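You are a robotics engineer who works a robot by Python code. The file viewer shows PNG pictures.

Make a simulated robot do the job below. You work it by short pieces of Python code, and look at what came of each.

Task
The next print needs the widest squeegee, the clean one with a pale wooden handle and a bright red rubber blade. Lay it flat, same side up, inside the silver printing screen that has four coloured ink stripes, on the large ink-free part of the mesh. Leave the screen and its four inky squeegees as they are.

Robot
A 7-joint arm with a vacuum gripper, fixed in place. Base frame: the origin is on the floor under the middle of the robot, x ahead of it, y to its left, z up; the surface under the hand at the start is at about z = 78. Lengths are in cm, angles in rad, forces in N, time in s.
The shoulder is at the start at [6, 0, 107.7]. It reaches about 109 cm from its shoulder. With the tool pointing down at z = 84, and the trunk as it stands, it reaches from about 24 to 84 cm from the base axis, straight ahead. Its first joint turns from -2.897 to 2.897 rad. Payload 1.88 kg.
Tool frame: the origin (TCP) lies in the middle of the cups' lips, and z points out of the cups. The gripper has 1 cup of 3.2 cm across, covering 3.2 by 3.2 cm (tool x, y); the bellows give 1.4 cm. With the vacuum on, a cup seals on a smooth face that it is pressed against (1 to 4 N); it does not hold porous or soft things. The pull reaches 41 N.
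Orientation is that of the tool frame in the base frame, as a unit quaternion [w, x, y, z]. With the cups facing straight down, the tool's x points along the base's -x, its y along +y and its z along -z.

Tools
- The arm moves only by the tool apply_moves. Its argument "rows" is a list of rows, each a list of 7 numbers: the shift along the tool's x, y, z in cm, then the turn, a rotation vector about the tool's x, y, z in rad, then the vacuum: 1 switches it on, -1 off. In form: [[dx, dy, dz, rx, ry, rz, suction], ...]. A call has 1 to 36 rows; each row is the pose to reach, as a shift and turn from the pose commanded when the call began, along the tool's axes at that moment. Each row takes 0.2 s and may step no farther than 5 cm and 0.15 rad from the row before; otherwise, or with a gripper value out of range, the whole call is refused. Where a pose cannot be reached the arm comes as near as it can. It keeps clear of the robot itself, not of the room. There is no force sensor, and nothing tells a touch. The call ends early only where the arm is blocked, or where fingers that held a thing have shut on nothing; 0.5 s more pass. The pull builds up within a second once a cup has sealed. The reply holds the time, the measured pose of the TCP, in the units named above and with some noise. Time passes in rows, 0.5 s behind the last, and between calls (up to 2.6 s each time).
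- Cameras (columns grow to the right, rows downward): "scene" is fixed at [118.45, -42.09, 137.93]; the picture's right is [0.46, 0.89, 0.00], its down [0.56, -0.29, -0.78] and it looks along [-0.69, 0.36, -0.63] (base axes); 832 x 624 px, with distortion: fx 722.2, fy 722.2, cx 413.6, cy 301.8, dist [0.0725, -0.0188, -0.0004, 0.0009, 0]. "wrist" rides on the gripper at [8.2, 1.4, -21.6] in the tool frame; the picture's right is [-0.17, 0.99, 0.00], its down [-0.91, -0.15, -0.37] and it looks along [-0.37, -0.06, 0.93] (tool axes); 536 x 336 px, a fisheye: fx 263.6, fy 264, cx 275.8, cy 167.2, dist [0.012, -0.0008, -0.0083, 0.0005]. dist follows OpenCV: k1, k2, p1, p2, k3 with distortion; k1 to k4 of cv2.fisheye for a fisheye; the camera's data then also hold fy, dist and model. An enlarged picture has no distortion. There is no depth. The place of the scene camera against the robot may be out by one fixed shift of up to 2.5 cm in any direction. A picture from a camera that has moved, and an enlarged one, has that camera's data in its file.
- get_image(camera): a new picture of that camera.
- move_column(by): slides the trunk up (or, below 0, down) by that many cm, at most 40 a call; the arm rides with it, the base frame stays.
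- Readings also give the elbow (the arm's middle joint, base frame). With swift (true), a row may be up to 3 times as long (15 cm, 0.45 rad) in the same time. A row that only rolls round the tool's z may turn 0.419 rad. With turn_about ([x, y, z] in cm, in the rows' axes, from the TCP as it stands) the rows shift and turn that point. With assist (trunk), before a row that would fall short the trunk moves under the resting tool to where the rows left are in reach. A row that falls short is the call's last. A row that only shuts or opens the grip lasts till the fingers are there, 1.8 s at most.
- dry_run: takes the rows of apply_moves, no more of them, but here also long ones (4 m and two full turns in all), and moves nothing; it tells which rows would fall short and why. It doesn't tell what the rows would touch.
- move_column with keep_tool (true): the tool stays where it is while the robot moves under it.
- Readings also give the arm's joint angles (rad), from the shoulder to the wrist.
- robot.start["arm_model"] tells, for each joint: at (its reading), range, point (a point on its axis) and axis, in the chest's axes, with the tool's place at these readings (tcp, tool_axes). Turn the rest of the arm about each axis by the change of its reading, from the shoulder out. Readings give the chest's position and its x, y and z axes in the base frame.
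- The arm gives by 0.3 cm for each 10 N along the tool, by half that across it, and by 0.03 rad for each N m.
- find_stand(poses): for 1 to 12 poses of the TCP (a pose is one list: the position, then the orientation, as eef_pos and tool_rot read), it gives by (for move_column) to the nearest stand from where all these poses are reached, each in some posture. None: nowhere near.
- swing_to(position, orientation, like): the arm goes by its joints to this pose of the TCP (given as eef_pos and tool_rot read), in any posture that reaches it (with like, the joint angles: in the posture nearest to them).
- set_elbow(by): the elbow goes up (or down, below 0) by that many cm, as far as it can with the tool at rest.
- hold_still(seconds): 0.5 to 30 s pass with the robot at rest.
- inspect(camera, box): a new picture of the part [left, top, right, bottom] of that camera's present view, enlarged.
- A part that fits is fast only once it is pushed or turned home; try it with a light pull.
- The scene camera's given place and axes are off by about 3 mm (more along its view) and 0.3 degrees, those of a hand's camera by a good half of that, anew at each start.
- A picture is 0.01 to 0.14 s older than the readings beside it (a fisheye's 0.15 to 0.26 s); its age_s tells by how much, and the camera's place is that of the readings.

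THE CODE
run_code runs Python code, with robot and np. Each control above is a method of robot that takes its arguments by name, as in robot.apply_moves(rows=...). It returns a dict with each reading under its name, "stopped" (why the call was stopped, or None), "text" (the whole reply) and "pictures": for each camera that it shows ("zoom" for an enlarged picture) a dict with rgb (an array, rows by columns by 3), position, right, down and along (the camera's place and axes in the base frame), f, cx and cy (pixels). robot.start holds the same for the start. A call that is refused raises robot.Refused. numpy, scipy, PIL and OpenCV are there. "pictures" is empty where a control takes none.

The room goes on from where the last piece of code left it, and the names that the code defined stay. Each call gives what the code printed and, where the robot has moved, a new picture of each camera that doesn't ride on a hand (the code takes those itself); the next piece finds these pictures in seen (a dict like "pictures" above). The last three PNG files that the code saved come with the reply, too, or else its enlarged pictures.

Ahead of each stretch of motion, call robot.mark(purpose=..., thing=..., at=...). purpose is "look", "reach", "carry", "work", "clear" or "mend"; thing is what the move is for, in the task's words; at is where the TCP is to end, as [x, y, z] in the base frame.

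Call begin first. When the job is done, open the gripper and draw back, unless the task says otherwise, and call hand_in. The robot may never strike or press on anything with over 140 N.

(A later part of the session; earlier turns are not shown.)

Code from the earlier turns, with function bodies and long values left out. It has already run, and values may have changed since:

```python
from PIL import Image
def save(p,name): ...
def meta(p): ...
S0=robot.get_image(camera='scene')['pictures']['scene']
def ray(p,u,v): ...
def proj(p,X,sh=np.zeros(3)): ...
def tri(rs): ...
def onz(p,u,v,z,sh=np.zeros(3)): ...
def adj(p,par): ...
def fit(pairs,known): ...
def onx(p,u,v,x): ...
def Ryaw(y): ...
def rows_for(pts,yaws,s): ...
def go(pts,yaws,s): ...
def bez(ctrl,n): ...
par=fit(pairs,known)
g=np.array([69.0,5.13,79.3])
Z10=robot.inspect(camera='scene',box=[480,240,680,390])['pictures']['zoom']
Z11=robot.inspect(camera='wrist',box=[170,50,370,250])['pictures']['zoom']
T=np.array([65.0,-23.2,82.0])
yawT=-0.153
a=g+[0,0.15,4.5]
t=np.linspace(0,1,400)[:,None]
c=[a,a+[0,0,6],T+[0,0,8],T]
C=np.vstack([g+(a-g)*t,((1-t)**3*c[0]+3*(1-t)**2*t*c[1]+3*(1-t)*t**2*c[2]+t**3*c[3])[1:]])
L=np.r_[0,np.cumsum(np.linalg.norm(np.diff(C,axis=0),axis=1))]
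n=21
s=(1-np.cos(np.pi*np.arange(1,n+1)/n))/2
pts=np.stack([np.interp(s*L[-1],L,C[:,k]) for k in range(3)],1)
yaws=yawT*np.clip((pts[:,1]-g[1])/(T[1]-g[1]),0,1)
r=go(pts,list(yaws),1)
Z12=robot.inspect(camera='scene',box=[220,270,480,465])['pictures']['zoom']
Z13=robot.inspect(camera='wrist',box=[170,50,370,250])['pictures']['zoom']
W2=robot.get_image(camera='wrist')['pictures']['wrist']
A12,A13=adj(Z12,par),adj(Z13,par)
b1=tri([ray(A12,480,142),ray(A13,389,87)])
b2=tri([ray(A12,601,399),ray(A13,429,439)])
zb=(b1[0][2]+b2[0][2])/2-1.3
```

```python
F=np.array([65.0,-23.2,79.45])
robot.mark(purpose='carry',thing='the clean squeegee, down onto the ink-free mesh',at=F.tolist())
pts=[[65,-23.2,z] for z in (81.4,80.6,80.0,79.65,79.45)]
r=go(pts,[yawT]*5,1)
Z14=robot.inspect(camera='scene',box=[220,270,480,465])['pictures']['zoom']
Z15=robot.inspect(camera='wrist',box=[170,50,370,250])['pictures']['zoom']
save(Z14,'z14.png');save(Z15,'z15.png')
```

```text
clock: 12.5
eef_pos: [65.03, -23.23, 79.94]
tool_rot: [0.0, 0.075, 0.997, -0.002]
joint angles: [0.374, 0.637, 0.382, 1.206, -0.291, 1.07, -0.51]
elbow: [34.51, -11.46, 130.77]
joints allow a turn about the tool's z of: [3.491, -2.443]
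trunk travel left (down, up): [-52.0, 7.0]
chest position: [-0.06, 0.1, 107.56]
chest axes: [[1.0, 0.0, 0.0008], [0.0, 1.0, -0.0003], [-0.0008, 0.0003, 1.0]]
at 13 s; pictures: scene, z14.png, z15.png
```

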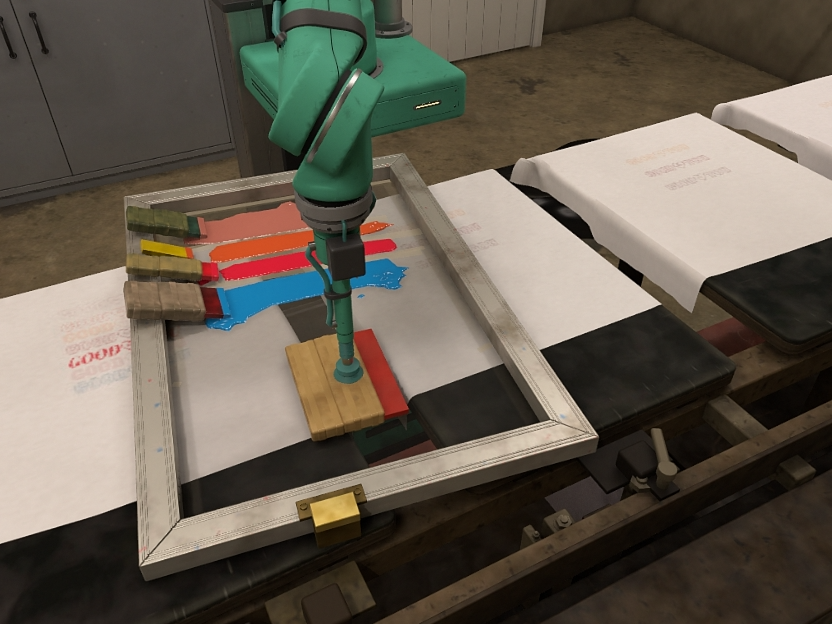

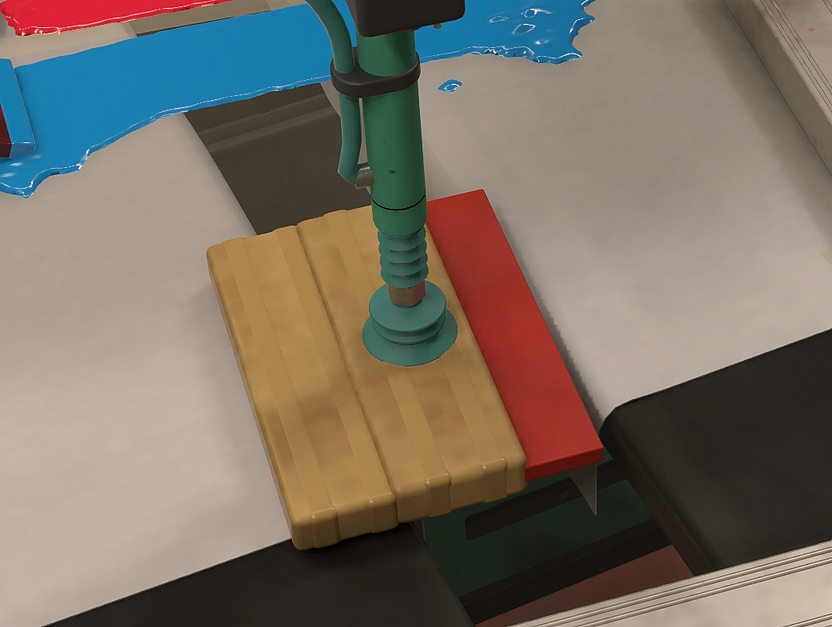

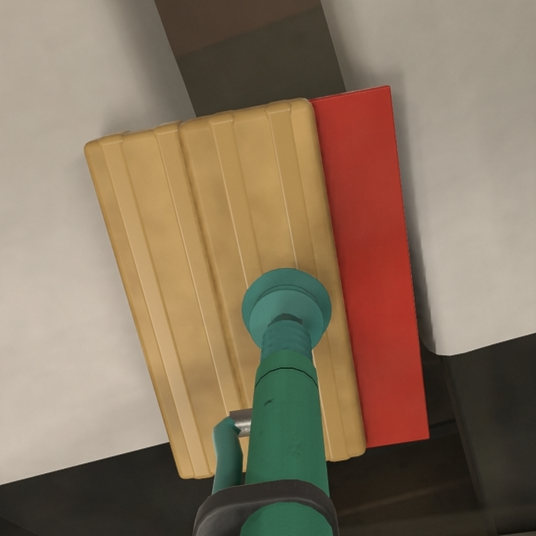

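```python
robot.mark(purpose='clear',thing='the clean squeegee on the mesh',at=[65.0,-23.2,94.0])
zs=[79.7,79.85,80.0,80.25,80.8,82.0,84.2,87.2,90.2,92.4,93.6,94.0]
zs=[79.7,79.8,79.85,80.1,80.8,82.0,84.2,87.2,90.2,92.4,93.6,94.0]
r=go([[65,-23.2,z] for z in zs],[yawT]*len(zs),-1)
Z16=robot.inspect(camera='scene',box=[220,270,480,465])['pictures']['zoom']
Z17=robot.inspect(camera='wrist',box=[140,10,400,250])['pictures']['zoom']
S1=robot.get_image(camera='scene')['pictures']['scene']
save(Z16,'z16.png');save(Z17,'z17.png')
Image.fromarray(np.clip(np.abs(S1['rgb'].astype(int)-S0['rgb'].astype(int))*3,0,255).astype(np.uint8)).save('diff.png')
```

```text
clock: 16.0
eef_pos: [64.88, -23.17, 93.98]
tool_rot: [0.0, 0.075, 0.997, -0.002]
joint angles: [0.372, 0.517, 0.262, 1.199, -0.393, 1.374, -0.611]
elbow: [30.84, -9.76, 136.12]
joints allow a turn about the tool's z of: [3.665, -2.269]
trunk travel left (down, up): [-52.0, 7.0]
chest position: [-0.02, -0.02, 107.68]
chest axes: [[1.0, 0.0, -0.0008], [0.0, 1.0, 0.0001], [0.0008, -0.0001, 1.0]]
at 16 s; pictures: scene, z16.png, z17.png, diff.png
```

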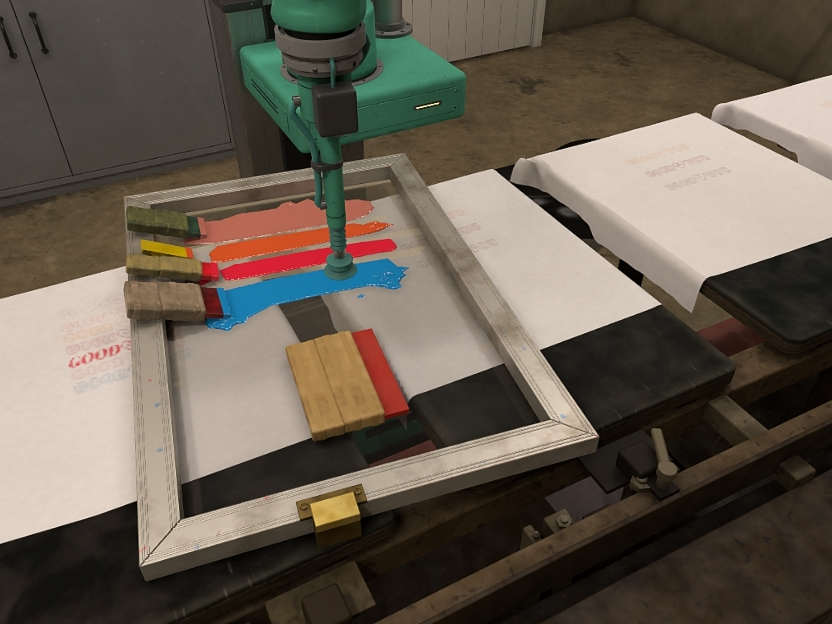

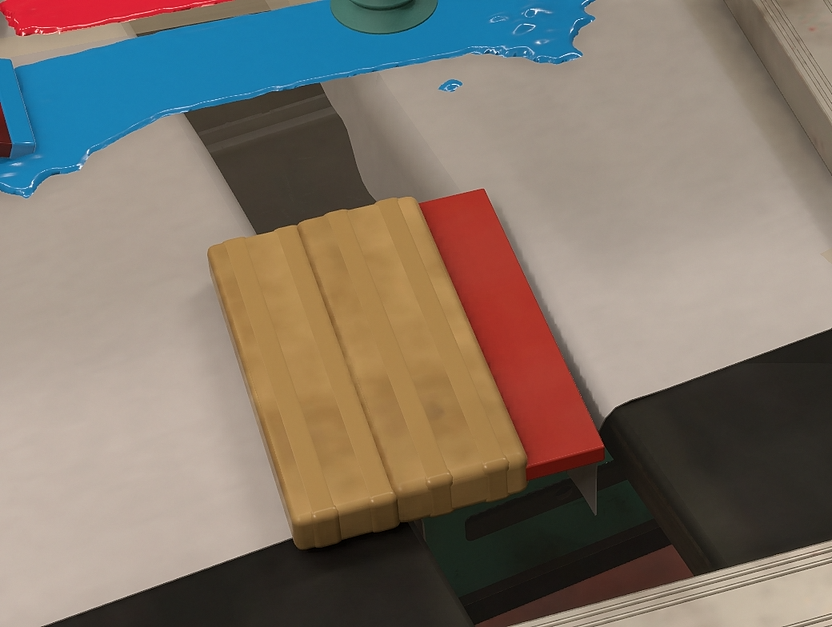

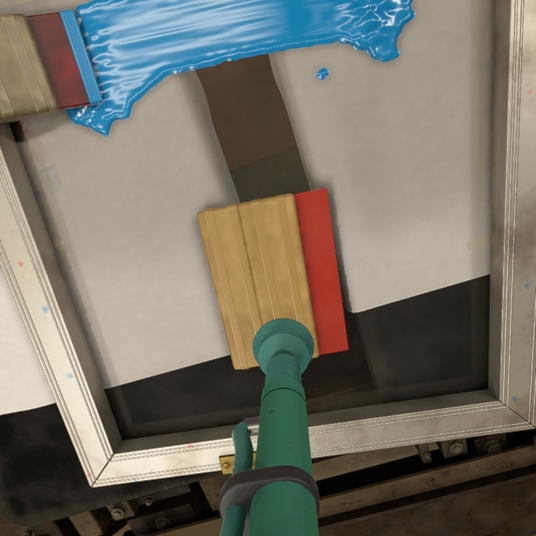

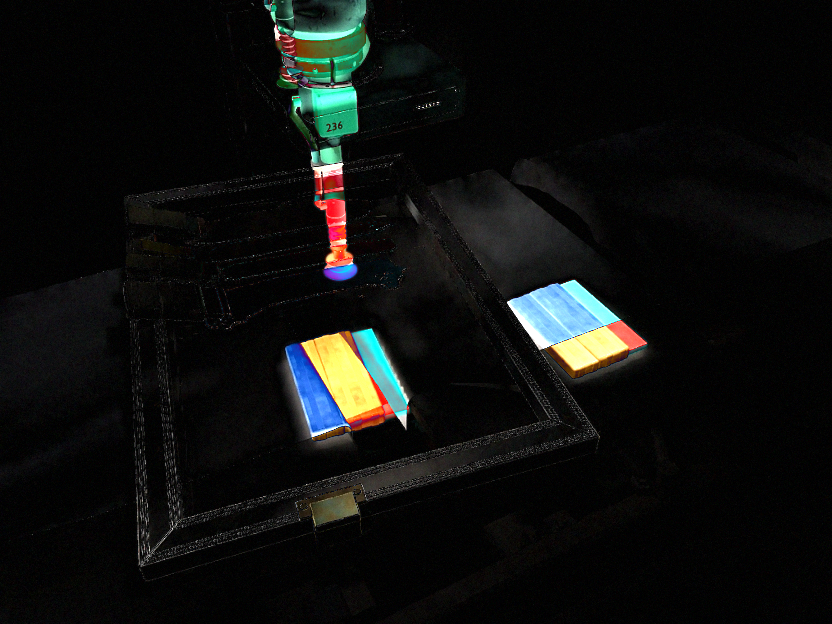

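Request:
hand_in()

```text
Handed in.
```

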